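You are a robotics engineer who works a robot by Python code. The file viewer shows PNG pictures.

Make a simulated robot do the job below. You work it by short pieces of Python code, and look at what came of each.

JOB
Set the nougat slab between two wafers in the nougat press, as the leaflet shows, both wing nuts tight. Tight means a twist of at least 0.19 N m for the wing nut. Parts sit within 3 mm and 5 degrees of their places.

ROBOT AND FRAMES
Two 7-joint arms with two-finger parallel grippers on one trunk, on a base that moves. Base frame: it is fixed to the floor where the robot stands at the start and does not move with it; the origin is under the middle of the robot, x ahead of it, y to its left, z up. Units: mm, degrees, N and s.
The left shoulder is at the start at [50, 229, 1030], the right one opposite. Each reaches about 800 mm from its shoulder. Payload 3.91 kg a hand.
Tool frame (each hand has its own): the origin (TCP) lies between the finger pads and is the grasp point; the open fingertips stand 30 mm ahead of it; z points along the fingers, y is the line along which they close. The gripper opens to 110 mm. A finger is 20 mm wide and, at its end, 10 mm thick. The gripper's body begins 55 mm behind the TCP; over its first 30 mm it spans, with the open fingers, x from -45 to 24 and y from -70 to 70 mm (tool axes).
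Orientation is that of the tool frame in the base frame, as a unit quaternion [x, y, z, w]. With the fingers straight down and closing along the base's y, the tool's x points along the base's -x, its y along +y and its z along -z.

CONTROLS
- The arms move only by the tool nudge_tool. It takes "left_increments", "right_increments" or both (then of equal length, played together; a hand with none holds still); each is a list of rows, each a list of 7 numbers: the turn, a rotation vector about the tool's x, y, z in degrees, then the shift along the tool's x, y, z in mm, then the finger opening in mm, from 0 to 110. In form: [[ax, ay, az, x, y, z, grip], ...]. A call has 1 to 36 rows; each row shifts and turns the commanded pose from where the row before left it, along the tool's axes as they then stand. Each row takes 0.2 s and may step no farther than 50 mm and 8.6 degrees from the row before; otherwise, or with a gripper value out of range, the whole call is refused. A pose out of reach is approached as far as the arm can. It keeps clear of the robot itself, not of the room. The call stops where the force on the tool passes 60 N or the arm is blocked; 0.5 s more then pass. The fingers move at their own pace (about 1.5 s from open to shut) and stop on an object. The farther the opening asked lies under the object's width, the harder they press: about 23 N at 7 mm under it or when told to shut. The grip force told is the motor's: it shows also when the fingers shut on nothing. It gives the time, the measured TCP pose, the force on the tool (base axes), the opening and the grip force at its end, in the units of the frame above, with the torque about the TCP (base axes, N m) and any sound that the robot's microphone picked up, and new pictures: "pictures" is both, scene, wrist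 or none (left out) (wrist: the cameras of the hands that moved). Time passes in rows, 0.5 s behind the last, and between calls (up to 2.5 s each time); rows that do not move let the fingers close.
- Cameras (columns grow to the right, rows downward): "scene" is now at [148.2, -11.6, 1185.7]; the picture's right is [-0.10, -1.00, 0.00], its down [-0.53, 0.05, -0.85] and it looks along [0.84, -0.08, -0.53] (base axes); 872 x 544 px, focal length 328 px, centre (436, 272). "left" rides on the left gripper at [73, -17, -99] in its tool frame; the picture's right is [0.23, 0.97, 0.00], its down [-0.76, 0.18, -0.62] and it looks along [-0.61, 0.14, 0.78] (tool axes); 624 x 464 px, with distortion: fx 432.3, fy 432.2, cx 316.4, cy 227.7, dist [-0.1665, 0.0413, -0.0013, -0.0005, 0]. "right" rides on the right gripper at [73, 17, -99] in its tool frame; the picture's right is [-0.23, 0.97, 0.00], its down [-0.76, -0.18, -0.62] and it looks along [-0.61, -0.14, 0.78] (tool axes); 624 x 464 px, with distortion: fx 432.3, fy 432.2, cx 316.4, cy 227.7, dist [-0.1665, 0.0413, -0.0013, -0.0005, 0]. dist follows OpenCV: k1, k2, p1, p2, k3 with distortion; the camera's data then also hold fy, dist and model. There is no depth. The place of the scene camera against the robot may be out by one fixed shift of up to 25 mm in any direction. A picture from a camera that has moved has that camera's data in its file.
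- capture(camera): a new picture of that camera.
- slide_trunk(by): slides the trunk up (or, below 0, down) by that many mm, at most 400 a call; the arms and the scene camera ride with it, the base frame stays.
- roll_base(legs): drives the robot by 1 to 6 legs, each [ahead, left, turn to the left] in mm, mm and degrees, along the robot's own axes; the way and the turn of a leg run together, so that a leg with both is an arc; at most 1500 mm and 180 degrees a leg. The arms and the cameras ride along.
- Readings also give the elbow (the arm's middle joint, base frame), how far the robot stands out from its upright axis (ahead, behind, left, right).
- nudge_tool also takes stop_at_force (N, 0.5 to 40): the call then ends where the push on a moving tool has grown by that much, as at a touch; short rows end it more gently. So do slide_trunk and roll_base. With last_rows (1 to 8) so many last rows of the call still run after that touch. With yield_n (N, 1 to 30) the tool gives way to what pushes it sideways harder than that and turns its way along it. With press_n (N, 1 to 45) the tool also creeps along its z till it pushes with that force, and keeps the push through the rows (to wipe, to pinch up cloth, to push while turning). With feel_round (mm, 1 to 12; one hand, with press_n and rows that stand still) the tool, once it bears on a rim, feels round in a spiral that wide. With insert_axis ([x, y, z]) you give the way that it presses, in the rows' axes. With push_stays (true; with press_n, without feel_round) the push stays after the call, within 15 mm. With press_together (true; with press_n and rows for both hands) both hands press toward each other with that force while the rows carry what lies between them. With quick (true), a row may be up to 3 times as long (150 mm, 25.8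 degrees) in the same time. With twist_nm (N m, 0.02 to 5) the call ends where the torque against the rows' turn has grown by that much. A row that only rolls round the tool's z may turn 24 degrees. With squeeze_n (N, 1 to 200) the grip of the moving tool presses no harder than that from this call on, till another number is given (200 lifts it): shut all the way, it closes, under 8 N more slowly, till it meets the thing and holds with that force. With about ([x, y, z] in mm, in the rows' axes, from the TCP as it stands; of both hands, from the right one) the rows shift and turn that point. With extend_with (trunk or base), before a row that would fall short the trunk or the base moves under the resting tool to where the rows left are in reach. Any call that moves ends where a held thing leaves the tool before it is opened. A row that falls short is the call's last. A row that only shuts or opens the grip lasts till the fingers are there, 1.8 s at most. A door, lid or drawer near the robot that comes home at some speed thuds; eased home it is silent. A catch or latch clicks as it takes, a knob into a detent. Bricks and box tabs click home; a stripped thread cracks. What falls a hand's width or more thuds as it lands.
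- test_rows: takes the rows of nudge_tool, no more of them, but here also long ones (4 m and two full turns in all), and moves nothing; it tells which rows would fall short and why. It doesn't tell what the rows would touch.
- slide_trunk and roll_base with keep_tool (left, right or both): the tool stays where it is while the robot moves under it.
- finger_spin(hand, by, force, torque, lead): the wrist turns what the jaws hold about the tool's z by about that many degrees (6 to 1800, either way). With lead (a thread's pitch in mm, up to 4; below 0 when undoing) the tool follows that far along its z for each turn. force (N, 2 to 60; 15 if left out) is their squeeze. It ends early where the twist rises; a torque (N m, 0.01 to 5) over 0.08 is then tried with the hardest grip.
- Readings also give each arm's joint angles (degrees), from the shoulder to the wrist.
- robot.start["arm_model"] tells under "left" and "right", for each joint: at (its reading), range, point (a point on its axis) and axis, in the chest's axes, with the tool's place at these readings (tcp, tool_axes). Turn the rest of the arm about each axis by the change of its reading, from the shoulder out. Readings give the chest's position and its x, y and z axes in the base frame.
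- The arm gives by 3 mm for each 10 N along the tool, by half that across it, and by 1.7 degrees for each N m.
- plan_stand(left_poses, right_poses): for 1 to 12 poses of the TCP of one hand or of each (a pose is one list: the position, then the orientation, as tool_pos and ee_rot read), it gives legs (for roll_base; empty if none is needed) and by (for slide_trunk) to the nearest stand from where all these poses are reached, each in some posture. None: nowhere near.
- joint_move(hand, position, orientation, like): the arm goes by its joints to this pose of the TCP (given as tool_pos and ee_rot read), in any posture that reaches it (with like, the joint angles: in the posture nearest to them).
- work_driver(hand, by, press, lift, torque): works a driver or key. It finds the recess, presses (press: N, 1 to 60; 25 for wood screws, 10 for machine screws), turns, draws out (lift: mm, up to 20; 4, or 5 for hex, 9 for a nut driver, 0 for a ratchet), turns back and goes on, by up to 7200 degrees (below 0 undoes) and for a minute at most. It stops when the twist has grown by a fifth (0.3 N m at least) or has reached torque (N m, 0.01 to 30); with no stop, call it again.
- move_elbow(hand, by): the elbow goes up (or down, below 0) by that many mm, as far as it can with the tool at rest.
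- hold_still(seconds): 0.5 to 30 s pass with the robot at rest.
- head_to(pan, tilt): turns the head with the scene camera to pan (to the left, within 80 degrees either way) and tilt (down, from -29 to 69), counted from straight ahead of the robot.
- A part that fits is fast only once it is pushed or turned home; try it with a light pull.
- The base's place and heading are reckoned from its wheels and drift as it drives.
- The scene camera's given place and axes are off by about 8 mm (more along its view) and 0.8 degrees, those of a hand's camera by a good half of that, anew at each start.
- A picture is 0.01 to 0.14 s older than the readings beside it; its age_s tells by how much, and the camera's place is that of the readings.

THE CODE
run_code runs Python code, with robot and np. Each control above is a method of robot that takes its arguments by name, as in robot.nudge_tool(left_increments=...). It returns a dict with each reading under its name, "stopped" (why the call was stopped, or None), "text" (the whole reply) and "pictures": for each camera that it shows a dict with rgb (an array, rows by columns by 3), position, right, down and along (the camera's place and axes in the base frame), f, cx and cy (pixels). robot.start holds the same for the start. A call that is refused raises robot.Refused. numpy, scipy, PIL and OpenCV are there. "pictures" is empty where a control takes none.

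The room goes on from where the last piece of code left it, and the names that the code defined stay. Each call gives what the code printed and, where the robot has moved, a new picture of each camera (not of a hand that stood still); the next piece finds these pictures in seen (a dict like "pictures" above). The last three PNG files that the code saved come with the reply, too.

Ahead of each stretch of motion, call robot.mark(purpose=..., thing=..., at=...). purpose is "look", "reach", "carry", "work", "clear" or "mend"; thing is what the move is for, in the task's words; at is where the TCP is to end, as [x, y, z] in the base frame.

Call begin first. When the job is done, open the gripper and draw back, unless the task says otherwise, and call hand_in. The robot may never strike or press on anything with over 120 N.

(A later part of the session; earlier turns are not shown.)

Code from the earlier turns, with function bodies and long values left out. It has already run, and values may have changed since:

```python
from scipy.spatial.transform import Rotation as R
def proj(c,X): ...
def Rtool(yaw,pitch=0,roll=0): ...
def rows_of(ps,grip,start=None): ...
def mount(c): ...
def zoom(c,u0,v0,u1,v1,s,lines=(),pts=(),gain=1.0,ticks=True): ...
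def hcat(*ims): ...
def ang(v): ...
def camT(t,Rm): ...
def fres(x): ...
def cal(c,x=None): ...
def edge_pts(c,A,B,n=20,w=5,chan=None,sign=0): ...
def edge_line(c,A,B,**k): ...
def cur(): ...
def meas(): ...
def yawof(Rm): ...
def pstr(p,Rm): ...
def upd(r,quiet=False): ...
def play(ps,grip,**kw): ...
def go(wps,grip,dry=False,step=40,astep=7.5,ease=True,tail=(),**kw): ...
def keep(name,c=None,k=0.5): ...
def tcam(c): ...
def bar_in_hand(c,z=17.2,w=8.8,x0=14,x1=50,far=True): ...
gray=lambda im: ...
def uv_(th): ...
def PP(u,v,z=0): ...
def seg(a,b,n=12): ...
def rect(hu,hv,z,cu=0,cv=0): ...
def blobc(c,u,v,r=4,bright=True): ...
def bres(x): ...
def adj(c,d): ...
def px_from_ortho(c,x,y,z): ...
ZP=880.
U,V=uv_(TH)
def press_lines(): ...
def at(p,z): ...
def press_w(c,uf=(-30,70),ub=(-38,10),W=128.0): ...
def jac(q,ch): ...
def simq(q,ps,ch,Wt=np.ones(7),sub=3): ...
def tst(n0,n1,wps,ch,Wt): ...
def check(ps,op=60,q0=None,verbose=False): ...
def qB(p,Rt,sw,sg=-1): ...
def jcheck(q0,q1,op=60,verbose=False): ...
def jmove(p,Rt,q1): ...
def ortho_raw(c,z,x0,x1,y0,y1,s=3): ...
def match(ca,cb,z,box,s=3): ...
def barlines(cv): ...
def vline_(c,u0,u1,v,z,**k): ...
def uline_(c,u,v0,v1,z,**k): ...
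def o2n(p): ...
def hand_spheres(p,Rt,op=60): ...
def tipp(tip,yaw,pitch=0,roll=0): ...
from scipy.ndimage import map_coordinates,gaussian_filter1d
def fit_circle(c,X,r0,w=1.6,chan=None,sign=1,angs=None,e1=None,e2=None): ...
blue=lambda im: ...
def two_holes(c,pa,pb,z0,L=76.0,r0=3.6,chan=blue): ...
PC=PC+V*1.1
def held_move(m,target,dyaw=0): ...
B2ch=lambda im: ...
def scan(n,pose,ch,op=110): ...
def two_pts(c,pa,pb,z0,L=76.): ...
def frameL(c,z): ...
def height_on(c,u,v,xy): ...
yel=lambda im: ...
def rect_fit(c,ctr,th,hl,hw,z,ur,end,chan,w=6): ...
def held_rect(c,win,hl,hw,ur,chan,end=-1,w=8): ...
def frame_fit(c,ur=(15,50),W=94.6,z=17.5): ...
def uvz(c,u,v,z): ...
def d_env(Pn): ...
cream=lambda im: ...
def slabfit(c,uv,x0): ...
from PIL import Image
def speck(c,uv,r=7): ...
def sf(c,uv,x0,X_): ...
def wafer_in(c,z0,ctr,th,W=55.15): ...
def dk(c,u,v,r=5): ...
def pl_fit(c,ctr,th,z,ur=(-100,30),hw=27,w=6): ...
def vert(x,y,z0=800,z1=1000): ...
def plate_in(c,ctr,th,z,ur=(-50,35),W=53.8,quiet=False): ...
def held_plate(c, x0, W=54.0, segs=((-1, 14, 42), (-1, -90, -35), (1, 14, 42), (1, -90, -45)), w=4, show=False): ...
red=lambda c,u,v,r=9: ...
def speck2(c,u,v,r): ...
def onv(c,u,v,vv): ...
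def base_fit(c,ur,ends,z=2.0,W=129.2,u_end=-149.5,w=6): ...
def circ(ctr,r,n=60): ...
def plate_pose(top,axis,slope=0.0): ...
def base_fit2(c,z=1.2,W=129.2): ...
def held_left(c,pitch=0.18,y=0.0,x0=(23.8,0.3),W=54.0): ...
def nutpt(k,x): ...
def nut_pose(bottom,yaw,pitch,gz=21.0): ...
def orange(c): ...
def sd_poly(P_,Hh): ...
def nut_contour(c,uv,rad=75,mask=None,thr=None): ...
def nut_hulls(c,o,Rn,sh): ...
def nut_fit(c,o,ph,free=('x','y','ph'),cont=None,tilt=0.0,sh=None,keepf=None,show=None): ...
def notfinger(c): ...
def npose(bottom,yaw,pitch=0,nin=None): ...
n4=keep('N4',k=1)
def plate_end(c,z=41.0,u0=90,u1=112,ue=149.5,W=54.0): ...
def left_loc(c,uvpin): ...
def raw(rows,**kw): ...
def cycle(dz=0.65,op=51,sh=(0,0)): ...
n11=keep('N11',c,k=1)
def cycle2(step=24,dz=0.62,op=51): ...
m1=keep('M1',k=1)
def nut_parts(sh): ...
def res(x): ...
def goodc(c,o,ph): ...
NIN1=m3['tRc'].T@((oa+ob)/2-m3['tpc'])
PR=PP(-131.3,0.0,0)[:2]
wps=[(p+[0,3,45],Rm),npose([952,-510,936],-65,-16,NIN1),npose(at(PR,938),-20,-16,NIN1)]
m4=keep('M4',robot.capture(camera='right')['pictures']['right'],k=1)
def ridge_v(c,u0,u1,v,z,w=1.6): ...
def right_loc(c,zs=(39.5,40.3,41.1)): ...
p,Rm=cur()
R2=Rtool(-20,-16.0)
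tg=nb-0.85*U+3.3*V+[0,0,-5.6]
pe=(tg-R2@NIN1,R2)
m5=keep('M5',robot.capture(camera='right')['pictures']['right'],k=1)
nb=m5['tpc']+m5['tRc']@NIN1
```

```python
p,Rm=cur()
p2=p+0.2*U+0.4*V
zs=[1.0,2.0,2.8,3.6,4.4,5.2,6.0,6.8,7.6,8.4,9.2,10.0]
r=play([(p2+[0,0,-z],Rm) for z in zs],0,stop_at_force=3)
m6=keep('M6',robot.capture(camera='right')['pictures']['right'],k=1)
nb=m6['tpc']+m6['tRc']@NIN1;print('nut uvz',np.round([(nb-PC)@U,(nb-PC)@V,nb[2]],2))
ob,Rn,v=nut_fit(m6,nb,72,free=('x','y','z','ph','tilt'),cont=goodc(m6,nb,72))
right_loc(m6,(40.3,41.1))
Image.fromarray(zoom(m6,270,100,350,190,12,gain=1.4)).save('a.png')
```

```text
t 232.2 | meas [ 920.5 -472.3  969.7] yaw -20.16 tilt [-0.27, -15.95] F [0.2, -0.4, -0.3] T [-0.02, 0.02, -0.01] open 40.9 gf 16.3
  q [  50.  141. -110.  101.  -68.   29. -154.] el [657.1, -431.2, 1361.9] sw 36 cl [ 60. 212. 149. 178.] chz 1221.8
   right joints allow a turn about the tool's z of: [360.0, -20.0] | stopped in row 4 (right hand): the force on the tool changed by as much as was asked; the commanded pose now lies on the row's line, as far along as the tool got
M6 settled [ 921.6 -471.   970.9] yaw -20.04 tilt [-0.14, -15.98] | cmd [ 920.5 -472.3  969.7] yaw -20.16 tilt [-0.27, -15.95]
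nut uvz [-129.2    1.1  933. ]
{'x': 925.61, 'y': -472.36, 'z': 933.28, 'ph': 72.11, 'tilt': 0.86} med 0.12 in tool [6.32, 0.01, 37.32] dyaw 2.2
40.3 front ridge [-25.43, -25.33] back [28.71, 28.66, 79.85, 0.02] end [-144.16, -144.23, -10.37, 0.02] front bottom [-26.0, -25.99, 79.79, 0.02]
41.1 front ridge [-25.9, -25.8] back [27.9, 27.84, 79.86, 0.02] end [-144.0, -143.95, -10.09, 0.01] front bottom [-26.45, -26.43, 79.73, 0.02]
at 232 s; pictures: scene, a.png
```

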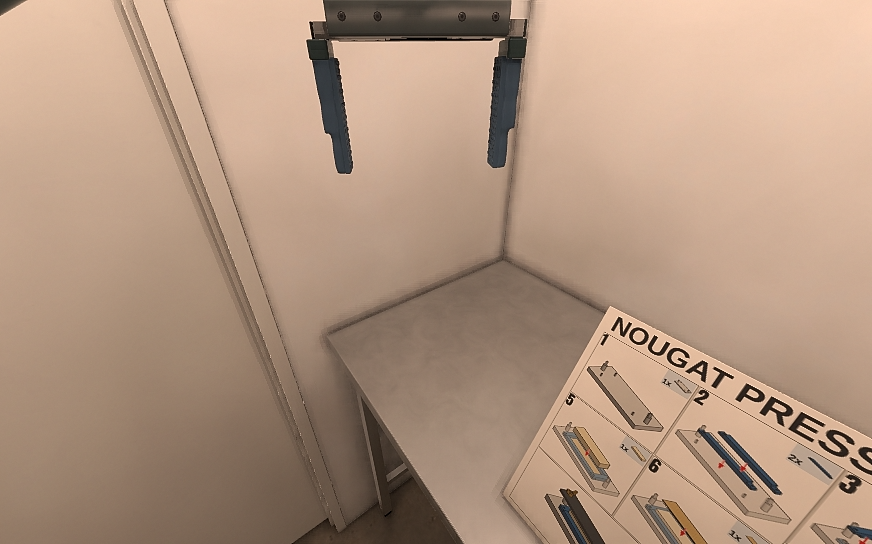

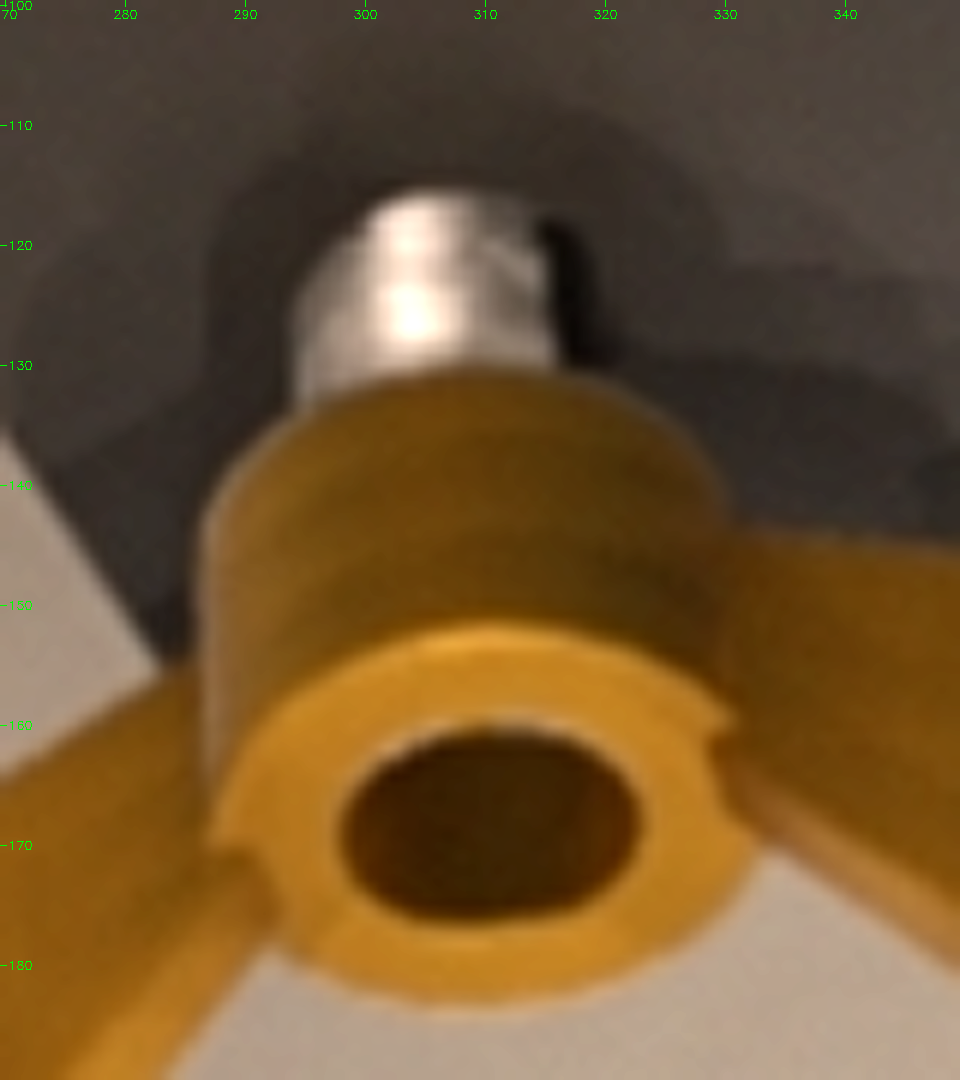

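```python
p,Rm=cur()
r=play([(p-0.55*U-0.45*V,Rm)],0)
m7=keep('M7',robot.capture(camera='right')['pictures']['right'],k=1)
def rel(c):
    nb=c['tpc']+c['tRc']@NIN1
    ob,Rn,v=nut_fit(c,nb,72,free=('x','y','z','ph','tilt'),cont=goodc(c,nb,72))
    z=40.8
    for _ in range(3):
        f=np.mean(ridge_v(c,-141,-100,-26.3,z));b=vline_(c,-88,-30,27.4,z,w=5,chan=gray);bb=(b[0]+b[1])/2-np.tan(np.radians(79.8-b[2]))*60
        zz=z;z=z+((bb-f)-53.5)/0.44
    e=uline_(c,-145,-22,3,zz,w=5,chan=gray);su=(e[0]+e[1])/2+14.2;sv=(f-0.55+bb)/2-0.55
    print('plate z %.2f stud u %.2f v %.2f | nut - stud: du %.2f dv %.2f, bottom over plate %.2f'%(zz+ZP,su,sv,(ob-PC)@U-su,(ob-PC)@V-sv,ob[2]-zz-ZP))
for c in(m4,m5,m6,m7): rel(c)
Image.fromarray(np.hstack([zoom(c,270,100,350,190,9,gain=1.4) for c in(m6,m7)])).save('a.png')
```

```text
t 232.7 | meas [ 920.  -474.4  969.3] yaw -20.06 tilt [-0.35, -15.82] F [0.6, 0.0, -0.1] T [0.02, 0.01, 0.02] open 40.9 gf 16.9
  q [  51.  141. -110.  101.  -68.   29. -155.] el [656.5, -431.7, 1360.2] sw 36 cl [ 59. 213. 150. 177.] chz 1221.8
   right joints allow a turn about the tool's z of: [360.0, -20.0]
M7 settled [ 923.9 -472.8  969.6] yaw -19.98 tilt [-0.2, -15.97] | cmd [ 921.1 -471.5  970.9] yaw -20.04 tilt [-0.14, -15.98]
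{'x': 921.03, 'y': -472.52, 'z': 939.67, 'ph': 72.34, 'tilt': -0.43} med 0.11 in tool [6.08, 0.02, 37.35] dyaw 2.2
plate z 921.23 stud u -130.67 v -0.14 | nut - stud: du 0.67 dv -3.86, bottom over plate 18.44
{'x': 923.61, 'y': -474.75, 'z': 933.94, 'ph': 71.9, 'tilt': 0.01} med 0.12 in tool [5.99, -0.02, 37.48] dyaw 2.1
plate z 920.37 stud u -131.62 v -0.32 | nut - stud: du -0.13 dv -0.75, bottom over plate 13.58
{'x': 925.61, 'y': -472.36, 'z': 933.28, 'ph': 72.11, 'tilt': 0.86} med 0.12 in tool [6.32, 0.01, 37.32] dyaw 2.2
plate z 921.78 stud u -129.42 v -0.34 | nut - stud: du 0.38 dv 0.81, bottom over plate 11.50
{'x': 927.84, 'y': -474.1, 'z': 932.03, 'ph': 72.14, 'tilt': 0.9} med 0.13 in tool [6.38, 0.02, 37.23] dyaw 2.1
plate z 929.86 stud u -131.00 v -1.42 | nut - stud: du 0.64 dv 4.40, bottom over plate 2.17
at 233 s; pictures: scene, a.png
```

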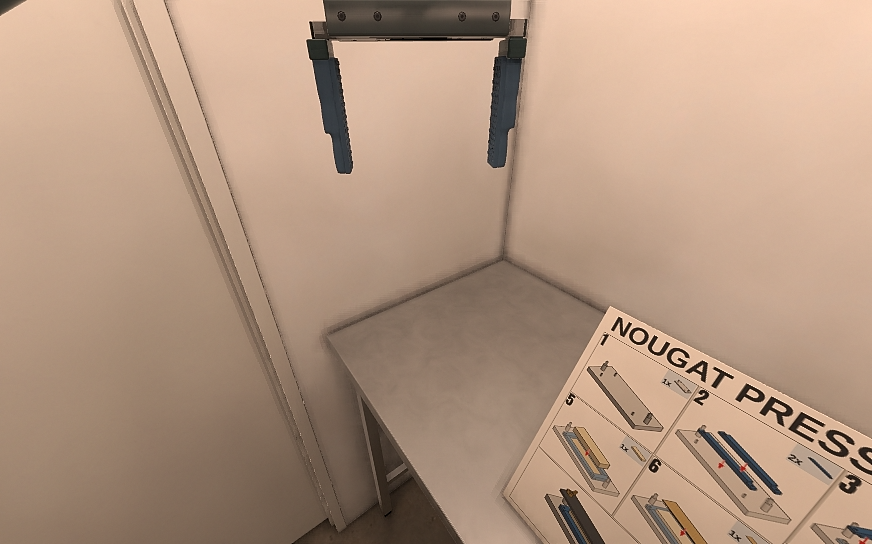

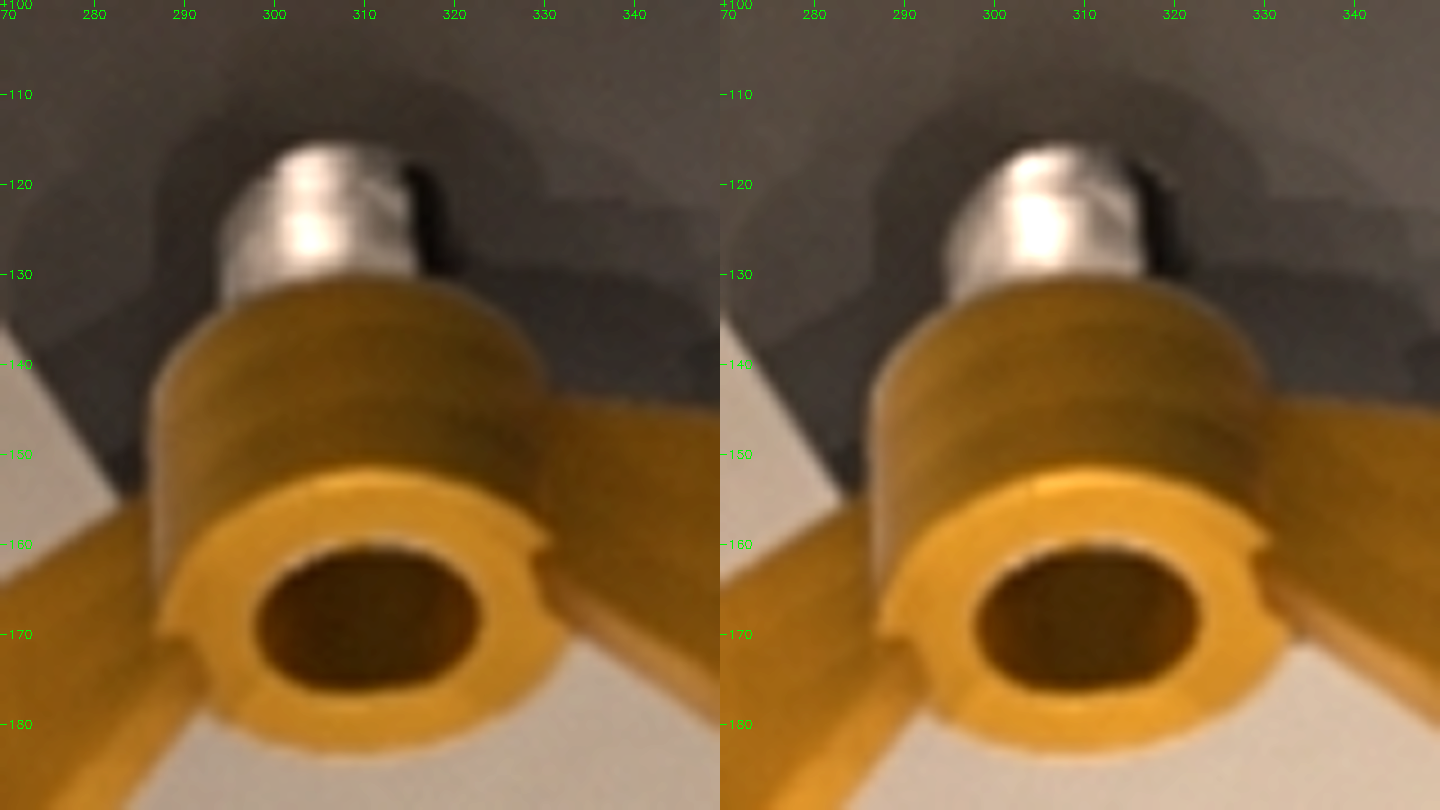

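```python
def rel(c):
    nb=c['tpc']+c['tRc']@NIN1
    ob,Rn,v=nut_fit(c,nb,72,free=('x','y','z','ph','tilt'),cont=goodc(c,nb,72))
    z=40.8
    for _ in range(3):
        b=vline_(c,-88,-30,27.4,z,w=9,chan=gray);bb=(b[0]+b[1])/2-np.tan(np.radians(79.8-b[2]))*60
        f=np.mean(ridge_v(c,-141,-100,bb-53.5,z,w=1.3))
        zz=z;z=z+((bb-f)-53.5)/0.44
    e=uline_(c,-145,-22,3,zz,w=7,chan=gray);su=(e[0]+e[1])/2+14.2;sv=(f-0.55+bb)/2-0.55
    print('plate z %.2f stud u %.2f v %.2f | nut - stud: du %.2f dv %.2f, bottom over plate %.2f'%(zz+ZP,su,sv,(ob-PC)@U-su,(ob-PC)@V-sv,ob[2]-zz-ZP))
    return (ob-PC)@U-su,(ob-PC)@V-sv,ob[2]-zz-ZP
for c in(m6,m7): rel(c)
```

```text
{'x': 925.61, 'y': -472.36, 'z': 933.28, 'ph': 72.11, 'tilt': 0.86} med 0.12 in tool [6.32, 0.01, 37.32] dyaw 2.2
plate z 921.77 stud u -129.40 v -0.32 | nut - stud: du 0.36 dv 0.80, bottom over plate 11.51
{'x': 927.84, 'y': -474.1, 'z': 932.03, 'ph': 72.14, 'tilt': 0.9} med 0.13 in tool [6.38, 0.02, 37.23] dyaw 2.1
plate z 920.42 stud u -130.52 v 2.54 | nut - stud: du 0.16 dv 0.44, bottom over plate 11.60
at 233 s; pictures: none, as the robot has not moved
```

```python
p,Rm=cur()
p2=p-0.15*U-0.45*V
zs=[0.6,1.2,1.9,2.7,3.5,4.3,5.1,5.9,6.7,7.5]
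r=play([(p2+[0,0,-z],Rm) for z in zs],0,stop_at_force=3)
m8=keep('M8',robot.capture(camera='right')['pictures']['right'],k=1)
rel(m8)
Image.fromarray(np.hstack([zoom(c,270,100,350,190,9,gain=1.4) for c in(m7,m8)])).save('a.png')
```

```text
t 234.9 | meas [ 920.4 -474.   963.6] yaw -20.06 tilt [-0.37, -15.93] F [-0.9, 1.3, -0.3] T [0.02, 0.02, 0.0] open 40.9 gf 16.7
  q [  51.  141. -111.  101.  -68.   28. -154.] el [660.4, -431.8, 1359.1] sw 35 cl [ 59. 213. 148. 173.] chz 1221.8
   right joints allow a turn about the tool's z of: [360.0, -20.0] | stopped in row 9 (right hand): the force on the tool changed by as much as was asked; the commanded pose now lies on the row's line, as far along as the tool got
M8 settled [ 921.4 -471.9  964.6] yaw -20.03 tilt [-0.18, -15.92] | cmd [ 920.4 -474.   963.6] yaw -20.06 tilt [-0.37, -15.93]
{'x': 925.49, 'y': -473.3, 'z': 926.82, 'ph': 72.32, 'tilt': -0.34} med 0.18 in tool [6.2, -0.02, 37.5] dyaw 2.3
plate z 920.37 stud u -130.01 v 1.13 | nut - stud: du 0.03 dv -0.60, bottom over plate 6.45
at 235 s; pictures: scene, right, a.png
```

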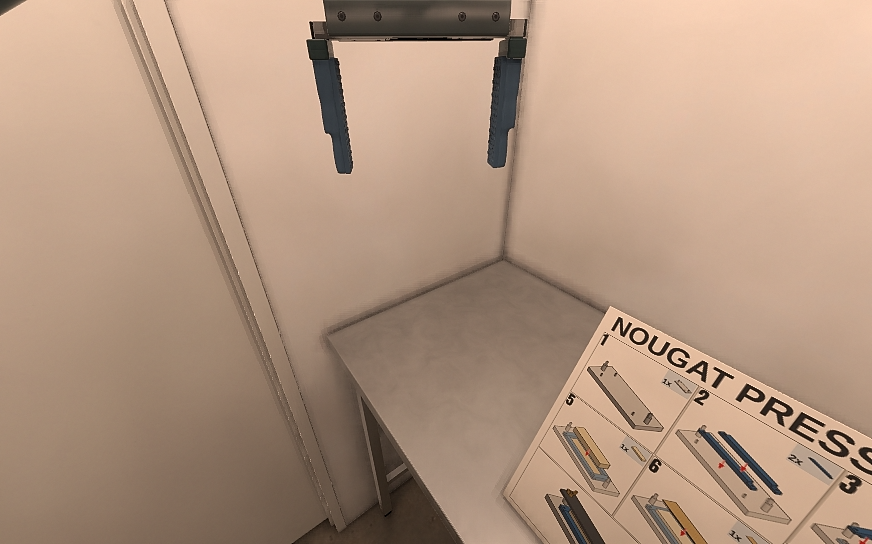

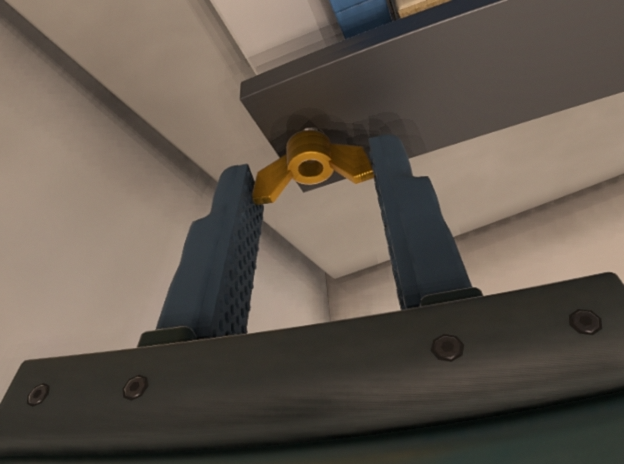

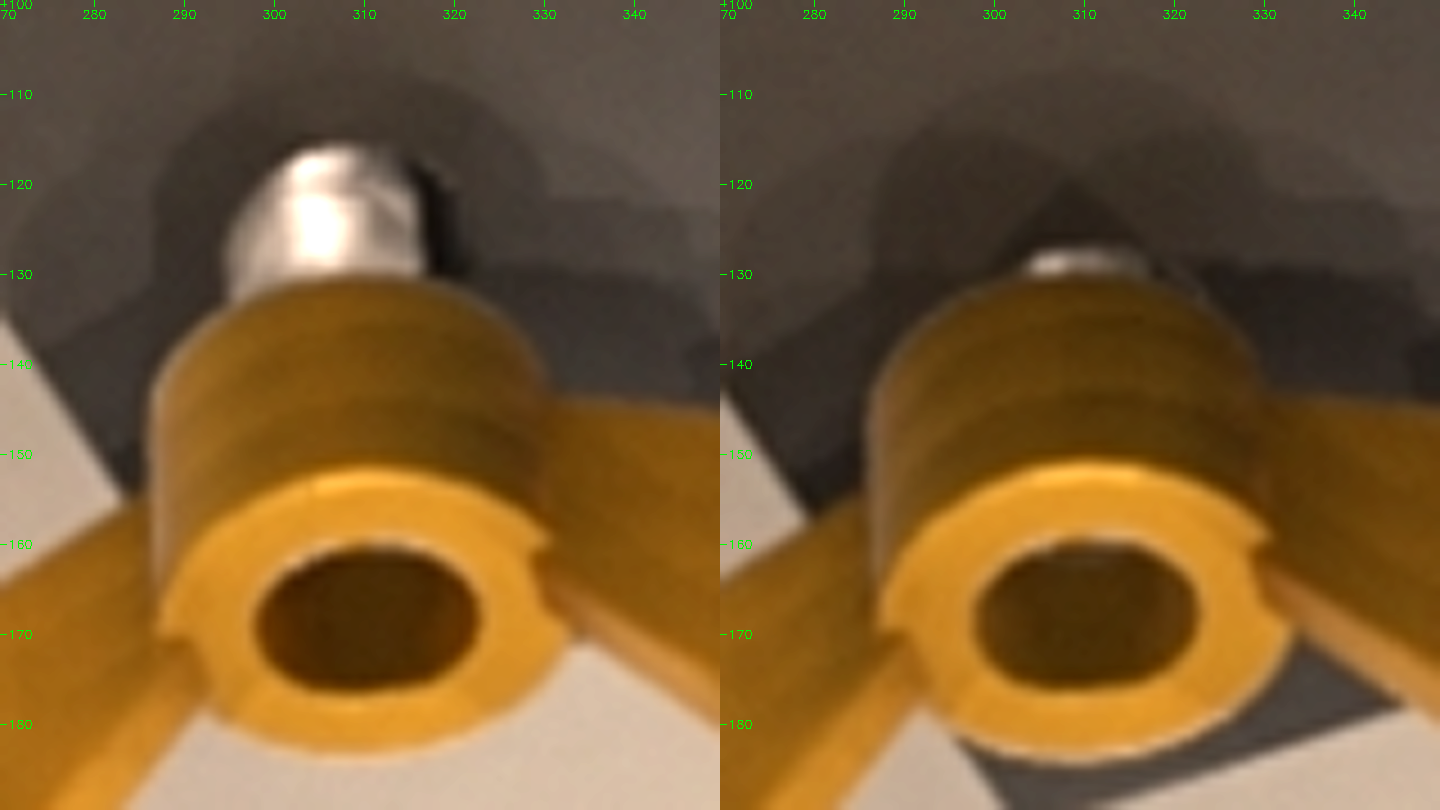

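```python
p,Rm=cur()
ctr=PP(-130.0,0.8,0);tipline=at(ctr,926.6+18.9)
def upright(pitch,yaw,gz): Rt=Rtool(yaw,pitch);return tipline-Rt@[0,0,gz],Rt
print(np.round(Rm.T@(tipline-p),2))
ps=[(p,Rm),upright(-12,-19,19.9),upright(-6,-17.8,20.4),upright(-1.5,-16.8,20.9),upright(0,-16.5,21)]
qs=check(ps,51,verbose=True)
q=qs[-1];pe=ps[-1][0]
for rep in range(2):
    a=[(pe,Rtool(y)) for y in np.linspace(-16.5,-196.5,13)[1:]];qa=check(a,42,q0=q,verbose=rep==0)
    a=[(pe,Rtool(y)) for y in np.linspace(-196.5,-16.5,13)[1:]];q=check(a,51,q0=qa[-1])[-1]
```

```text
[ 0.8  0.1 19.6]
[ 921. -472.  965.] [  51.  140. -111.  101.  -68.   28. -154.] 36 [ 34. 168. 150.] [ 60. 211. 147.]
[ 922. -472.  965.] [  53.  139. -110.   98.  -65.   35. -158.] 39 [ 33. 163. 153.] [ 57. 199. 154.]
[ 924. -473.  966.] [  55.  137. -108.   92.  -61.   44. -164.] 41 [ 30. 155. 160.] [ 54. 178. 151.]
[ 925. -473.  966.] [  56.  135. -108.   88.  -58.   50. -167.] 42 [ 29. 149. 165.] [ 50. 162. 147.]
[ 926. -473.  966.] [  56.  134. -108.   87.  -57.   52. -168.] 42 [ 28. 147. 167.] [ 48. 157. 145.]
rows 5 hand [ 28. 147. 150.] arm [ 48. 157. 145.] margins [114.   7.  36.  43.  96.  63.   4.] end q [  56.  134. -108.   87.  -57.   52. -168.] sw 42 maxstep 9.0
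[ 926. -473.  966.] [  53.  134. -108.   87.  -54.   51. -155.] 39 [ 24. 139. 159.] [ 48. 157. 145.]
[ 926. -473.  966.] [  50.  133. -108.   87.  -51.   49. -142.] 36 [ 25. 134. 158.] [ 48. 157. 145.]
[ 926. -473.  966.] [  47.  132. -108.   87.  -47.   47. -129.] 33 [ 30. 133. 163.] [ 48. 157. 144.]
[ 926. -473.  966.] [  44.  132. -108.   87.  -44.   46. -116.] 30 [ 38. 137. 176.] [ 48. 157. 144.]
[ 926. -473.  966.] [  41.  131. -108.   87.  -39.   44. -103.] 27 [ 50. 144. 193.] [ 48. 157. 143.]
[ 926. -473.  966.] [  38.  130. -108.   87.  -35.   43.  -91.] 23 [ 39. 142. 205.] [ 48. 157. 142.]
[ 926. -473.  966.] [  34.  130. -108.   87.  -30.   41.  -79.] 20 [ 30. 127. 201.] [ 48. 157. 141.]
[ 926. -473.  966.] [  31.  129. -108.   87.  -25.   40.  -67.] 16 [ 25. 113. 201.] [ 48. 157. 140.]
[ 926. -473.  966.] [  27.  128. -108.   87.  -20.   39.  -56.] 13 [ 24. 104. 201.] [ 48. 157. 139.]
[ 926. -473.  966.] [  24.  128. -107.   87.  -15.   39.  -44.] 10 [ 28. 101. 194.] [ 48. 157. 138.]
[ 926. -473.  966.] [  20.  127. -107.   87.  -10.   38.  -33.] 6 [ 35. 103. 192.] [ 48. 157. 137.]
[ 926. -473.  966.] [  16.  126. -107.   87.   -5.   38.  -22.] 3 [ 33. 110. 195.] [ 48. 157. 135.]
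rows 12 hand [ 24. 101. 158.] arm [ 48. 157. 135.] margins [ 82.  13.  39.  57. 110.  64.  17.] end q [  16.  126. -107.   87.   -5.   38.  -22.] sw 3 maxstep 13.0
rows 12 hand [ 24. 101. 158.] arm [ 48. 157. 137.] margins [ 86.  13.  39.  57. 106.  62.   4.] end q [  56.  134. -108.   87.  -58.   53. -168.] sw 43 maxstep 14.0
rows 12 hand [ 24. 101. 158.] arm [ 48. 157. 135.] margins [ 83.  13.  39.  57. 109.  64.  17.] end q [  17.  126. -107.   87.   -5.   38.  -21.] sw 3 maxstep 13.0
rows 12 hand [ 24. 101. 158.] arm [ 48. 157. 137.] margins [ 87.  12.  39.  57. 106.  62.   4.] end q [  57.  135. -108.   87.  -58.   53. -168.] sw 43 maxstep 14.0
at 235 s; pictures: none, as the robot has not moved
```

```python
p,Rm=cur()
ps=[(p,Rm),upright(-12,-19.3,19.9),upright(-6,-18.5,20.4),upright(-1.5,-17.9,20.9),upright(0,-17.7,21)]
robot.mark(purpose='work',thing='wing nut (right)',at=[float(a) for a in ps[-1][0]])
print(robot.test_rows(right_increments=rows_of(ps,51))['text'])
r=play(ps,51)
m9=keep('M9',robot.capture(camera='right')['pictures']['right'],k=1)
o0=at(ctr,926.3)
ob,Rn,v=nut_fit(m9,o0,72,free=('x','y','z','ph','tilt','roll'),cont=goodc(m9,o0,72),show='a.png')
```

```text
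every row is in reach
t 236.6 | meas [ 925.3 -475.1  966.1] yaw -17.95 tilt [0.26, 0.19] F [0.1, 0.2, -0.4] T [-0.04, -0.03, 0.02] open 50.8 gf 0.0
  q [  55.  134. -108.   87.  -57.   52. -167.] el [686.0, -436.0, 1334.2] sw 41 cl [ 49. 157. 145. 175.] chz 1221.8
   right joints allow a turn about the tool's z of: [360.0, -10.0]
M9 settled [ 927.  -473.8  966.3] yaw -17.94 tilt [0.32, 0.12] | cmd [ 925.8 -473.4  966.5] yaw -17.70 tilt [0.0, 0.0]
{'x': 925.27, 'y': -474.0, 'z': 928.03, 'ph': 71.96, 'tilt': -0.46, 'roll': 0.21} med 0.21 in tool [1.52, -0.55, 38.32] dyaw -0.1
at 237 s; pictures: scene, right, a.png
```

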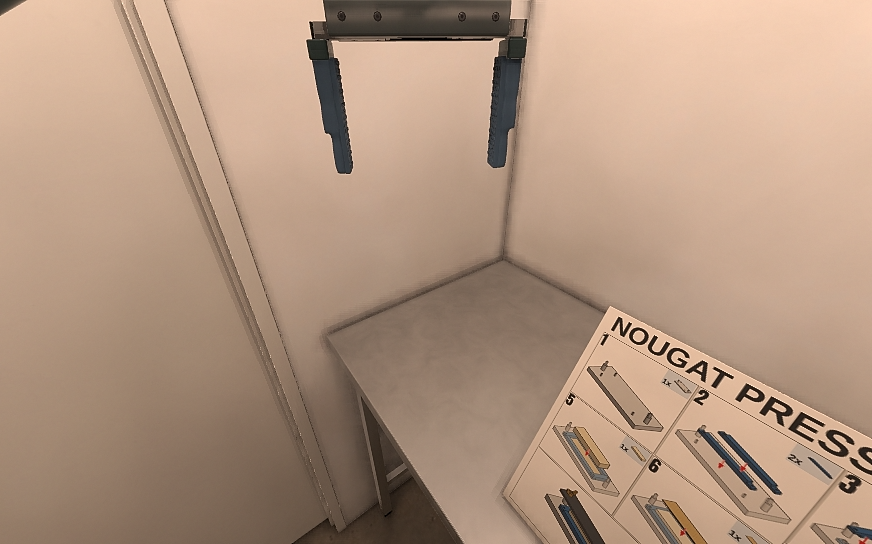

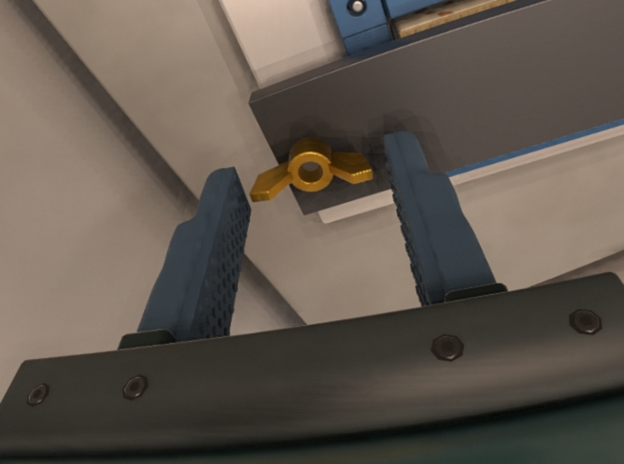

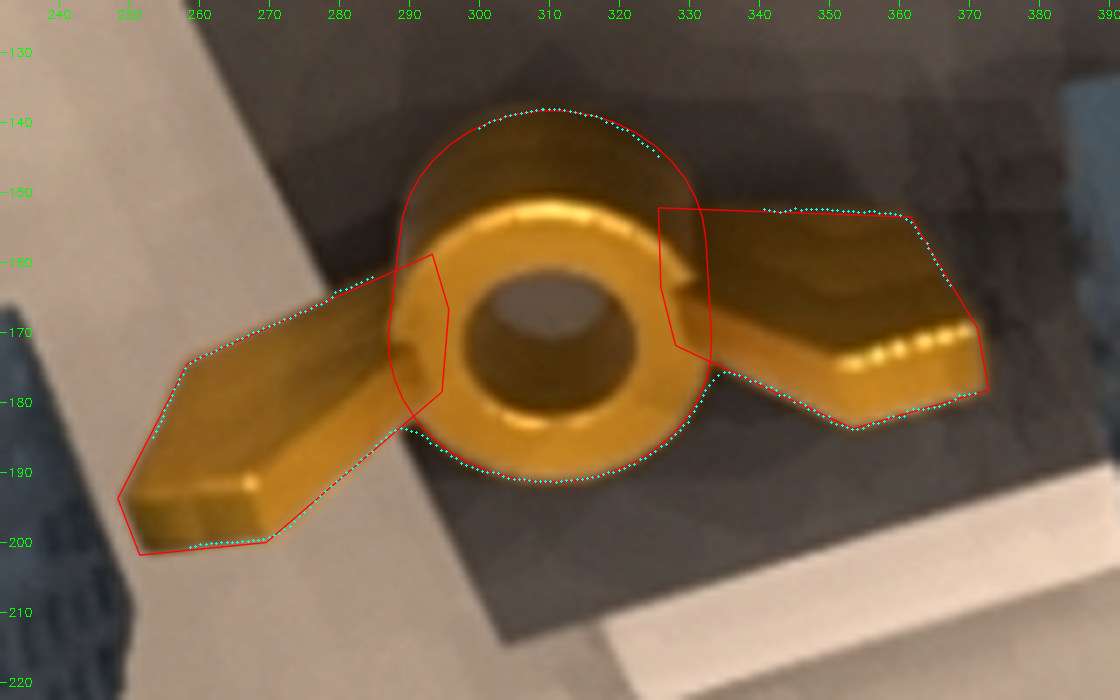

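```python
r=raw([[0,0,0,0.9,-0.45,0,47],[0,0,0,0,0,0,0]],squeeze_n=15)
rows=[[0,0,a,0,0,0,0] for a in [6,12]+[15.5]*11+[6]]
print(sum(w[2] for w in rows),robot.test_rows(right_increments=rows)['text'])
p,Rm=cur();check([(p,Rm@R.from_euler('z',a,degrees=True).as_matrix()) for a in np.cumsum([w[2] for w in rows])],42)
r=raw(rows,press_n=3,twist_nm=0.15)
m10=keep('M10',robot.capture(camera='right')['pictures']['right'],k=1)
Image.fromarray(zoom(m10,240,110,390,215,7)).save('a.png')
```

```text
t 237.6 | meas [ 924.4 -475.4  966. ] yaw -17.94 tilt [0.32, -0.17] F [2.1, -1.8, -0.7] T [0.02, 0.0, -0.02] open 41.0 gf 13.5
  q [  55.  134. -108.   87.  -57.   52. -167.] el [683.8, -435.4, 1332.3] sw 41 cl [ 49. 159. 145. 175.] chz 1221.8
   right joints allow a turn about the tool's z of: [360.0, -10.0]
194.5 every row is in reach
rows 14 hand [ 17. 101. 158.] arm [ 49. 156. 132.] margins [ 78.  13.  39.  57. 108.  63.  10.] end q [  12.  125. -106.   87.    1.   38.   -9.] sw -1 maxstep 14.0
t 240.8 | meas [ 921.5 -473.3  964.4] yaw 147.73 tilt [-0.21, -0.3] F [-4.0, 2.4, 1.2] T [0.06, 0.04, 0.02] open 41.0 gf 13.2
  q [  13.  126. -106.   87.    1.   38.  -10.] el [778.9, -340.2, 1380.8] sw 0 cl [ 49. 160. 133. 175.] chz 1222.1
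   right joints allow a turn about the tool's z of: [220.0, -200.0]
M10 settled [ 923.5 -474.9  964.5] yaw 147.79 tilt [-0.16, -0.27] | cmd [ 921.5 -473.3  964.4] yaw 147.73 tilt [-0.21, -0.3]
at 241 s; pictures: scene, right, a.png
```

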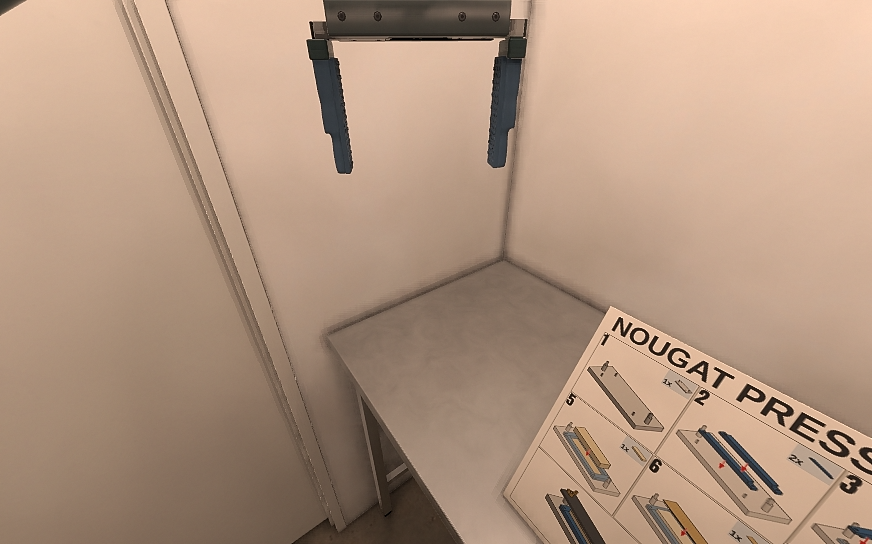

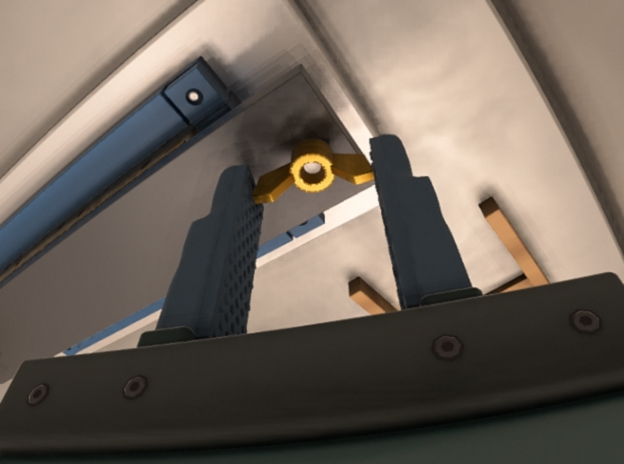

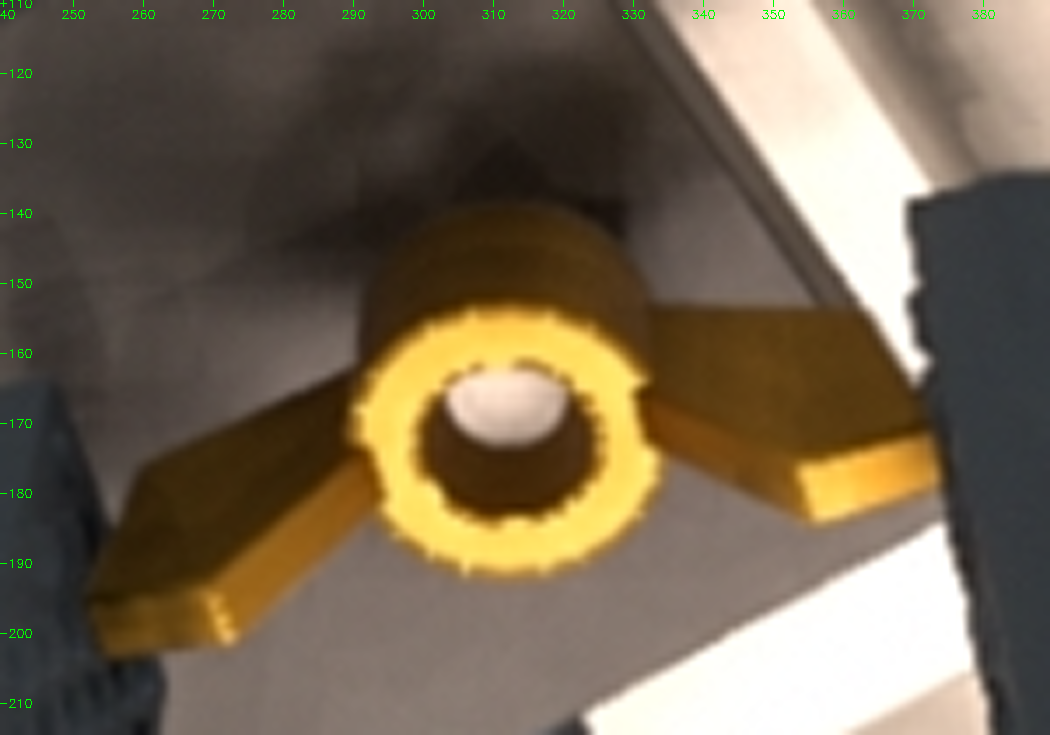

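```python
p,Rm=cur();d=Rm.T@np.array([-0.4,0.25,0])
for i in range(6):
    rows=cycle(dz=0.62,sh=d[:2] if i==0 else (0,0))
    t=robot.test_rows(right_increments=rows)['text']
    if t!='every row is in reach': print(t);break
    r=raw(rows,twist_nm=0.15)
    if r['stopped']: break
m11=keep('M11',robot.capture(camera='right')['pictures']['right'],k=1)
Image.fromarray(np.hstack([zoom(cc,270,130,360,215,10,gain=1.0) for cc in(n11,m11)])).save('a.png')
Image.fromarray(m11['rgb']).save('b.png')
```

```text
t 247.1 | meas [ 923.3 -473.3  962.4] yaw 147.48 tilt [-0.17, -0.19] F [-1.6, -2.7, 0.0] T [0.03, 0.0, -0.02] open 41.0 gf 13.1
  q [  14.  126. -107.   87.   -0.   37.   -9.] el [776.5, -340.0, 1381.5] sw 0 cl [ 48. 159. 132. 173.] chz 1222.1
   right joints allow a turn about the tool's z of: [220.0, -200.0]
t 252.7 | meas [ 922.8 -473.1  962. ] yaw 147.37 tilt [-0.06, -0.22] F [-4.0, 0.6, 0.3] T [-0.08, 0.05, 0.01] open 41.0 gf 13.0
  q [  14.  126. -107.   87.   -1.   37.   -8.] el [773.2, -346.3, 1380.8] sw 0 cl [ 48. 159. 133. 172.] chz 1222.2
   right joints allow a turn about the tool's z of: [220.0, -200.0]
t 258.7 | meas [ 922.8 -474.7  961.2] yaw 147.37 tilt [-0.11, 0.03] F [-0.5, -0.8, -1.2] T [0.07, -0.01, -0.02] open 41.0 gf 13.4
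  q [  15.  126. -107.   87.   -2.   37.   -8.] el [773.7, -342.9, 1380.1] sw 1 cl [ 48. 159. 132. 171.] chz 1222.1
   right joints allow a turn about the tool's z of: [220.0, -200.0]
t 264.4 | meas [ 922.4 -474.4  961.7] yaw 147.23 tilt [-0.21, -0.3] F [-4.8, -1.0, 0.0] T [0.03, 0.05, 0.01] open 41.0 gf 13.4
  q [  15.  126. -107.   87.   -2.   37.   -7.] el [774.7, -347.3, 1377.8] sw 1 cl [ 48. 158. 133. 172.] chz 1222.1
   right joints allow a turn about the tool's z of: [220.0, -200.0]
t 270.2 | meas [ 922.5 -474.5  961.2] yaw 147.23 tilt [-0.06, -0.22] F [-4.0, -1.7, 1.2] T [0.07, 0.09, 0.02] open 41.0 gf 13.1
  q [  16.  126. -107.   87.   -3.   37.   -7.] el [776.1, -348.4, 1378.8] sw 1 cl [ 48. 159. 133. 172.] chz 1222.1
   right joints allow a turn about the tool's z of: [220.0, -200.0]
t 275.6 | meas [ 922.1 -473.1  962.1] yaw 147.59 tilt [0.05, -0.25] F [-4.0, -0.1, 1.0] T [0.08, 0.08, 0.03] open 41.0 gf 13.5
  q [  16.  126. -107.   87.   -3.   37.   -7.] el [771.2, -351.3, 1378.1] sw 2 cl [ 48. 160. 133. 171.] chz 1222.1
   right joints allow a turn about the tool's z of: [220.0, -200.0]
M11 settled [ 923.7 -472.3  962.2] yaw 147.58 tilt [0.12, -0.12] | cmd [ 923.1 -474.6  960.8] yaw 147.79 tilt [-0.16, -0.27]
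at 276 s; pictures: scene, right, a.png, b.png
```

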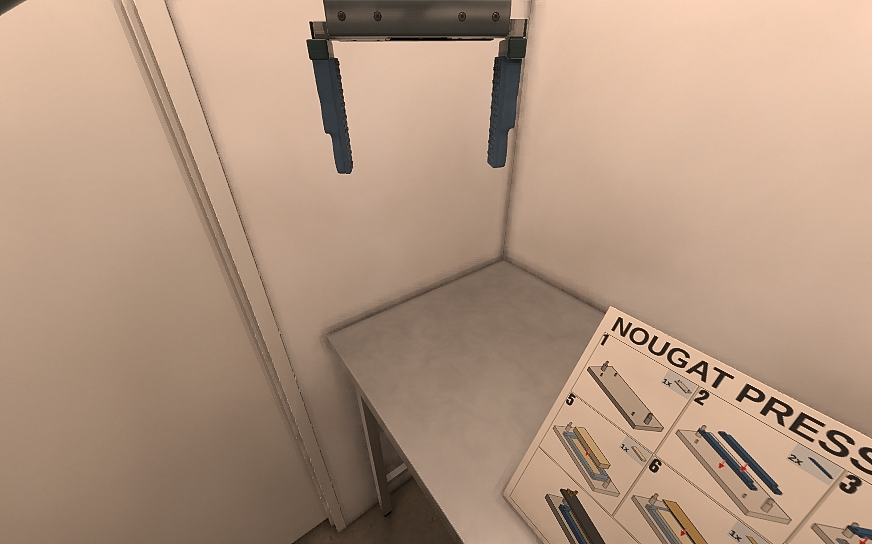

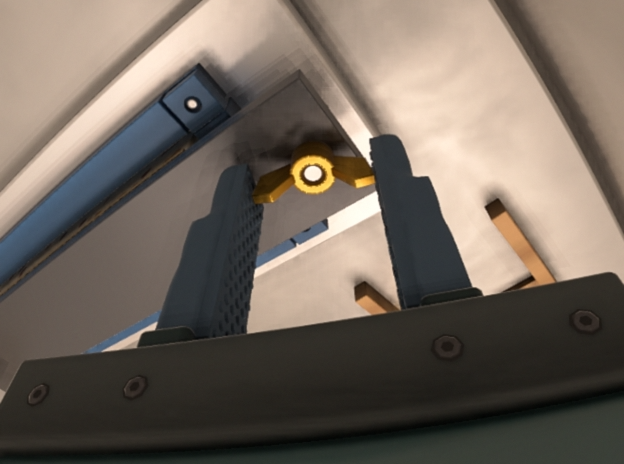

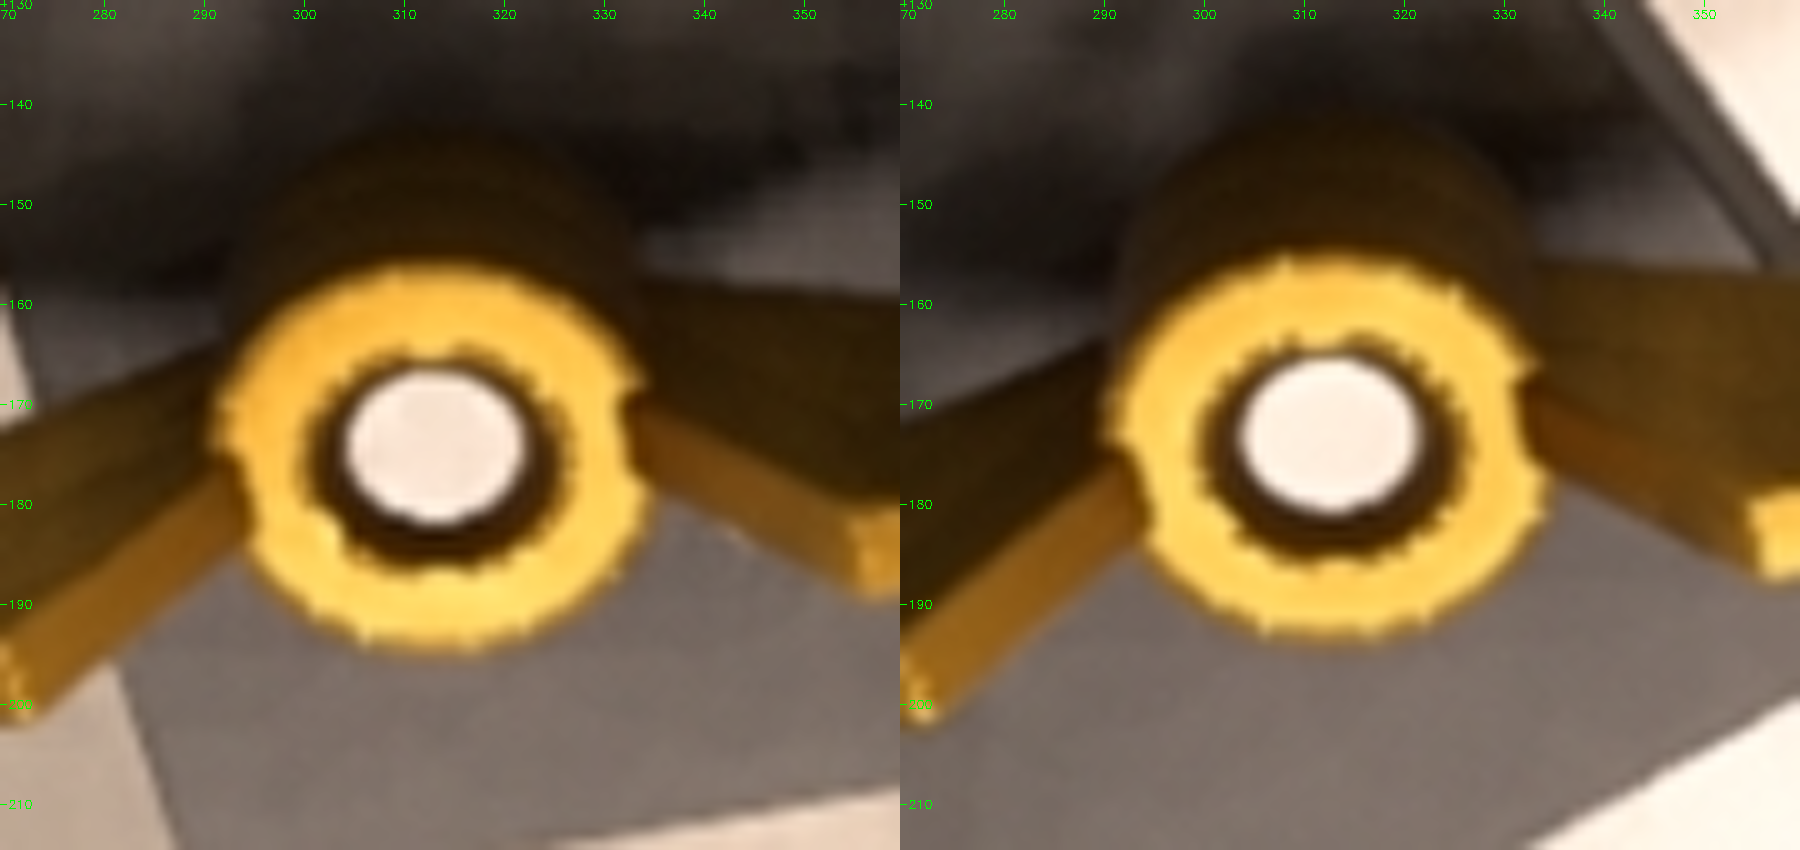

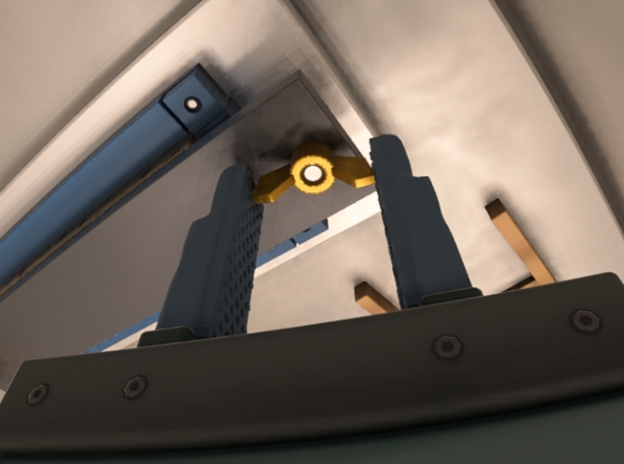

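```python
rows=[[0,0,0,0,0,0,51]]+[[0,0,-a,0,0,0,51] for a in [6]+[24]*7+[6]]+[[0,0,0,0,0,0,0]]
rows+=[[0,0,6,0,0,0.3,0]]+[[0,0,a,0,0,0,0] for a in(16,20,20,20,16,10)]+[[0,0,4.1,0,0,0.3/18,0]]*18
print(len(rows),sum(w[2] for w in rows),robot.test_rows(right_increments=rows)['text'])
r=raw(rows,twist_nm=0.3,squeeze_n=200)
m12=keep('M12',robot.capture(camera='right')['pictures']['right'],k=1)
o0=m12['tpc']+m12['tRc']@[0,0,40]
ph0=(yawof(m12['tRc'])+90)%180
ob,Rn,v=nut_fit(m12,o0,ph0,free=('x','y','z','ph'),cont=goodc(m12,o0,ph0),show='a.png')
o0=m11['tpc']+m11['tRc']@[0,0,40];nut_fit(m11,o0,55,free=('x','y','z','ph'),cont=goodc(m11,o0,55))
```

```text
36 1.7999999999999883 every row is in reach
t 285.1 | meas [ 922.8 -474.2  962.1] yaw 146.39 tilt [-0.08, 0.14] F [-0.3, -0.2, 3.1] T [0.04, 0.05, 0.2] open 40.9 gf 22.6
  q [  16.  126. -107.   87.   -3.   37.   -6.] el [770.7, -349.0, 1377.4] sw 1 cl [ 48. 159. 133. 172.] chz 1222.1
   right joints allow a turn about the tool's z of: [220.0, -200.0]
M12 settled [ 924.4 -474.8  963.1] yaw 146.44 tilt [-0.03, 0.15] | cmd [ 923.7 -472.3  961.6] yaw 145.78 tilt [0.12, -0.12]
{'x': 923.15, 'y': -473.85, 'z': 922.48, 'ph': 54.78} med 0.22 in tool [-1.65, -0.09, 40.61] dyaw -1.7
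{'x': 923.46, 'y': -472.02, 'z': 922.98, 'ph': 56.02} med 0.22 in tool [-0.28, -0.03, 39.2] dyaw -1.6
at 285 s; pictures: scene, a.png
```

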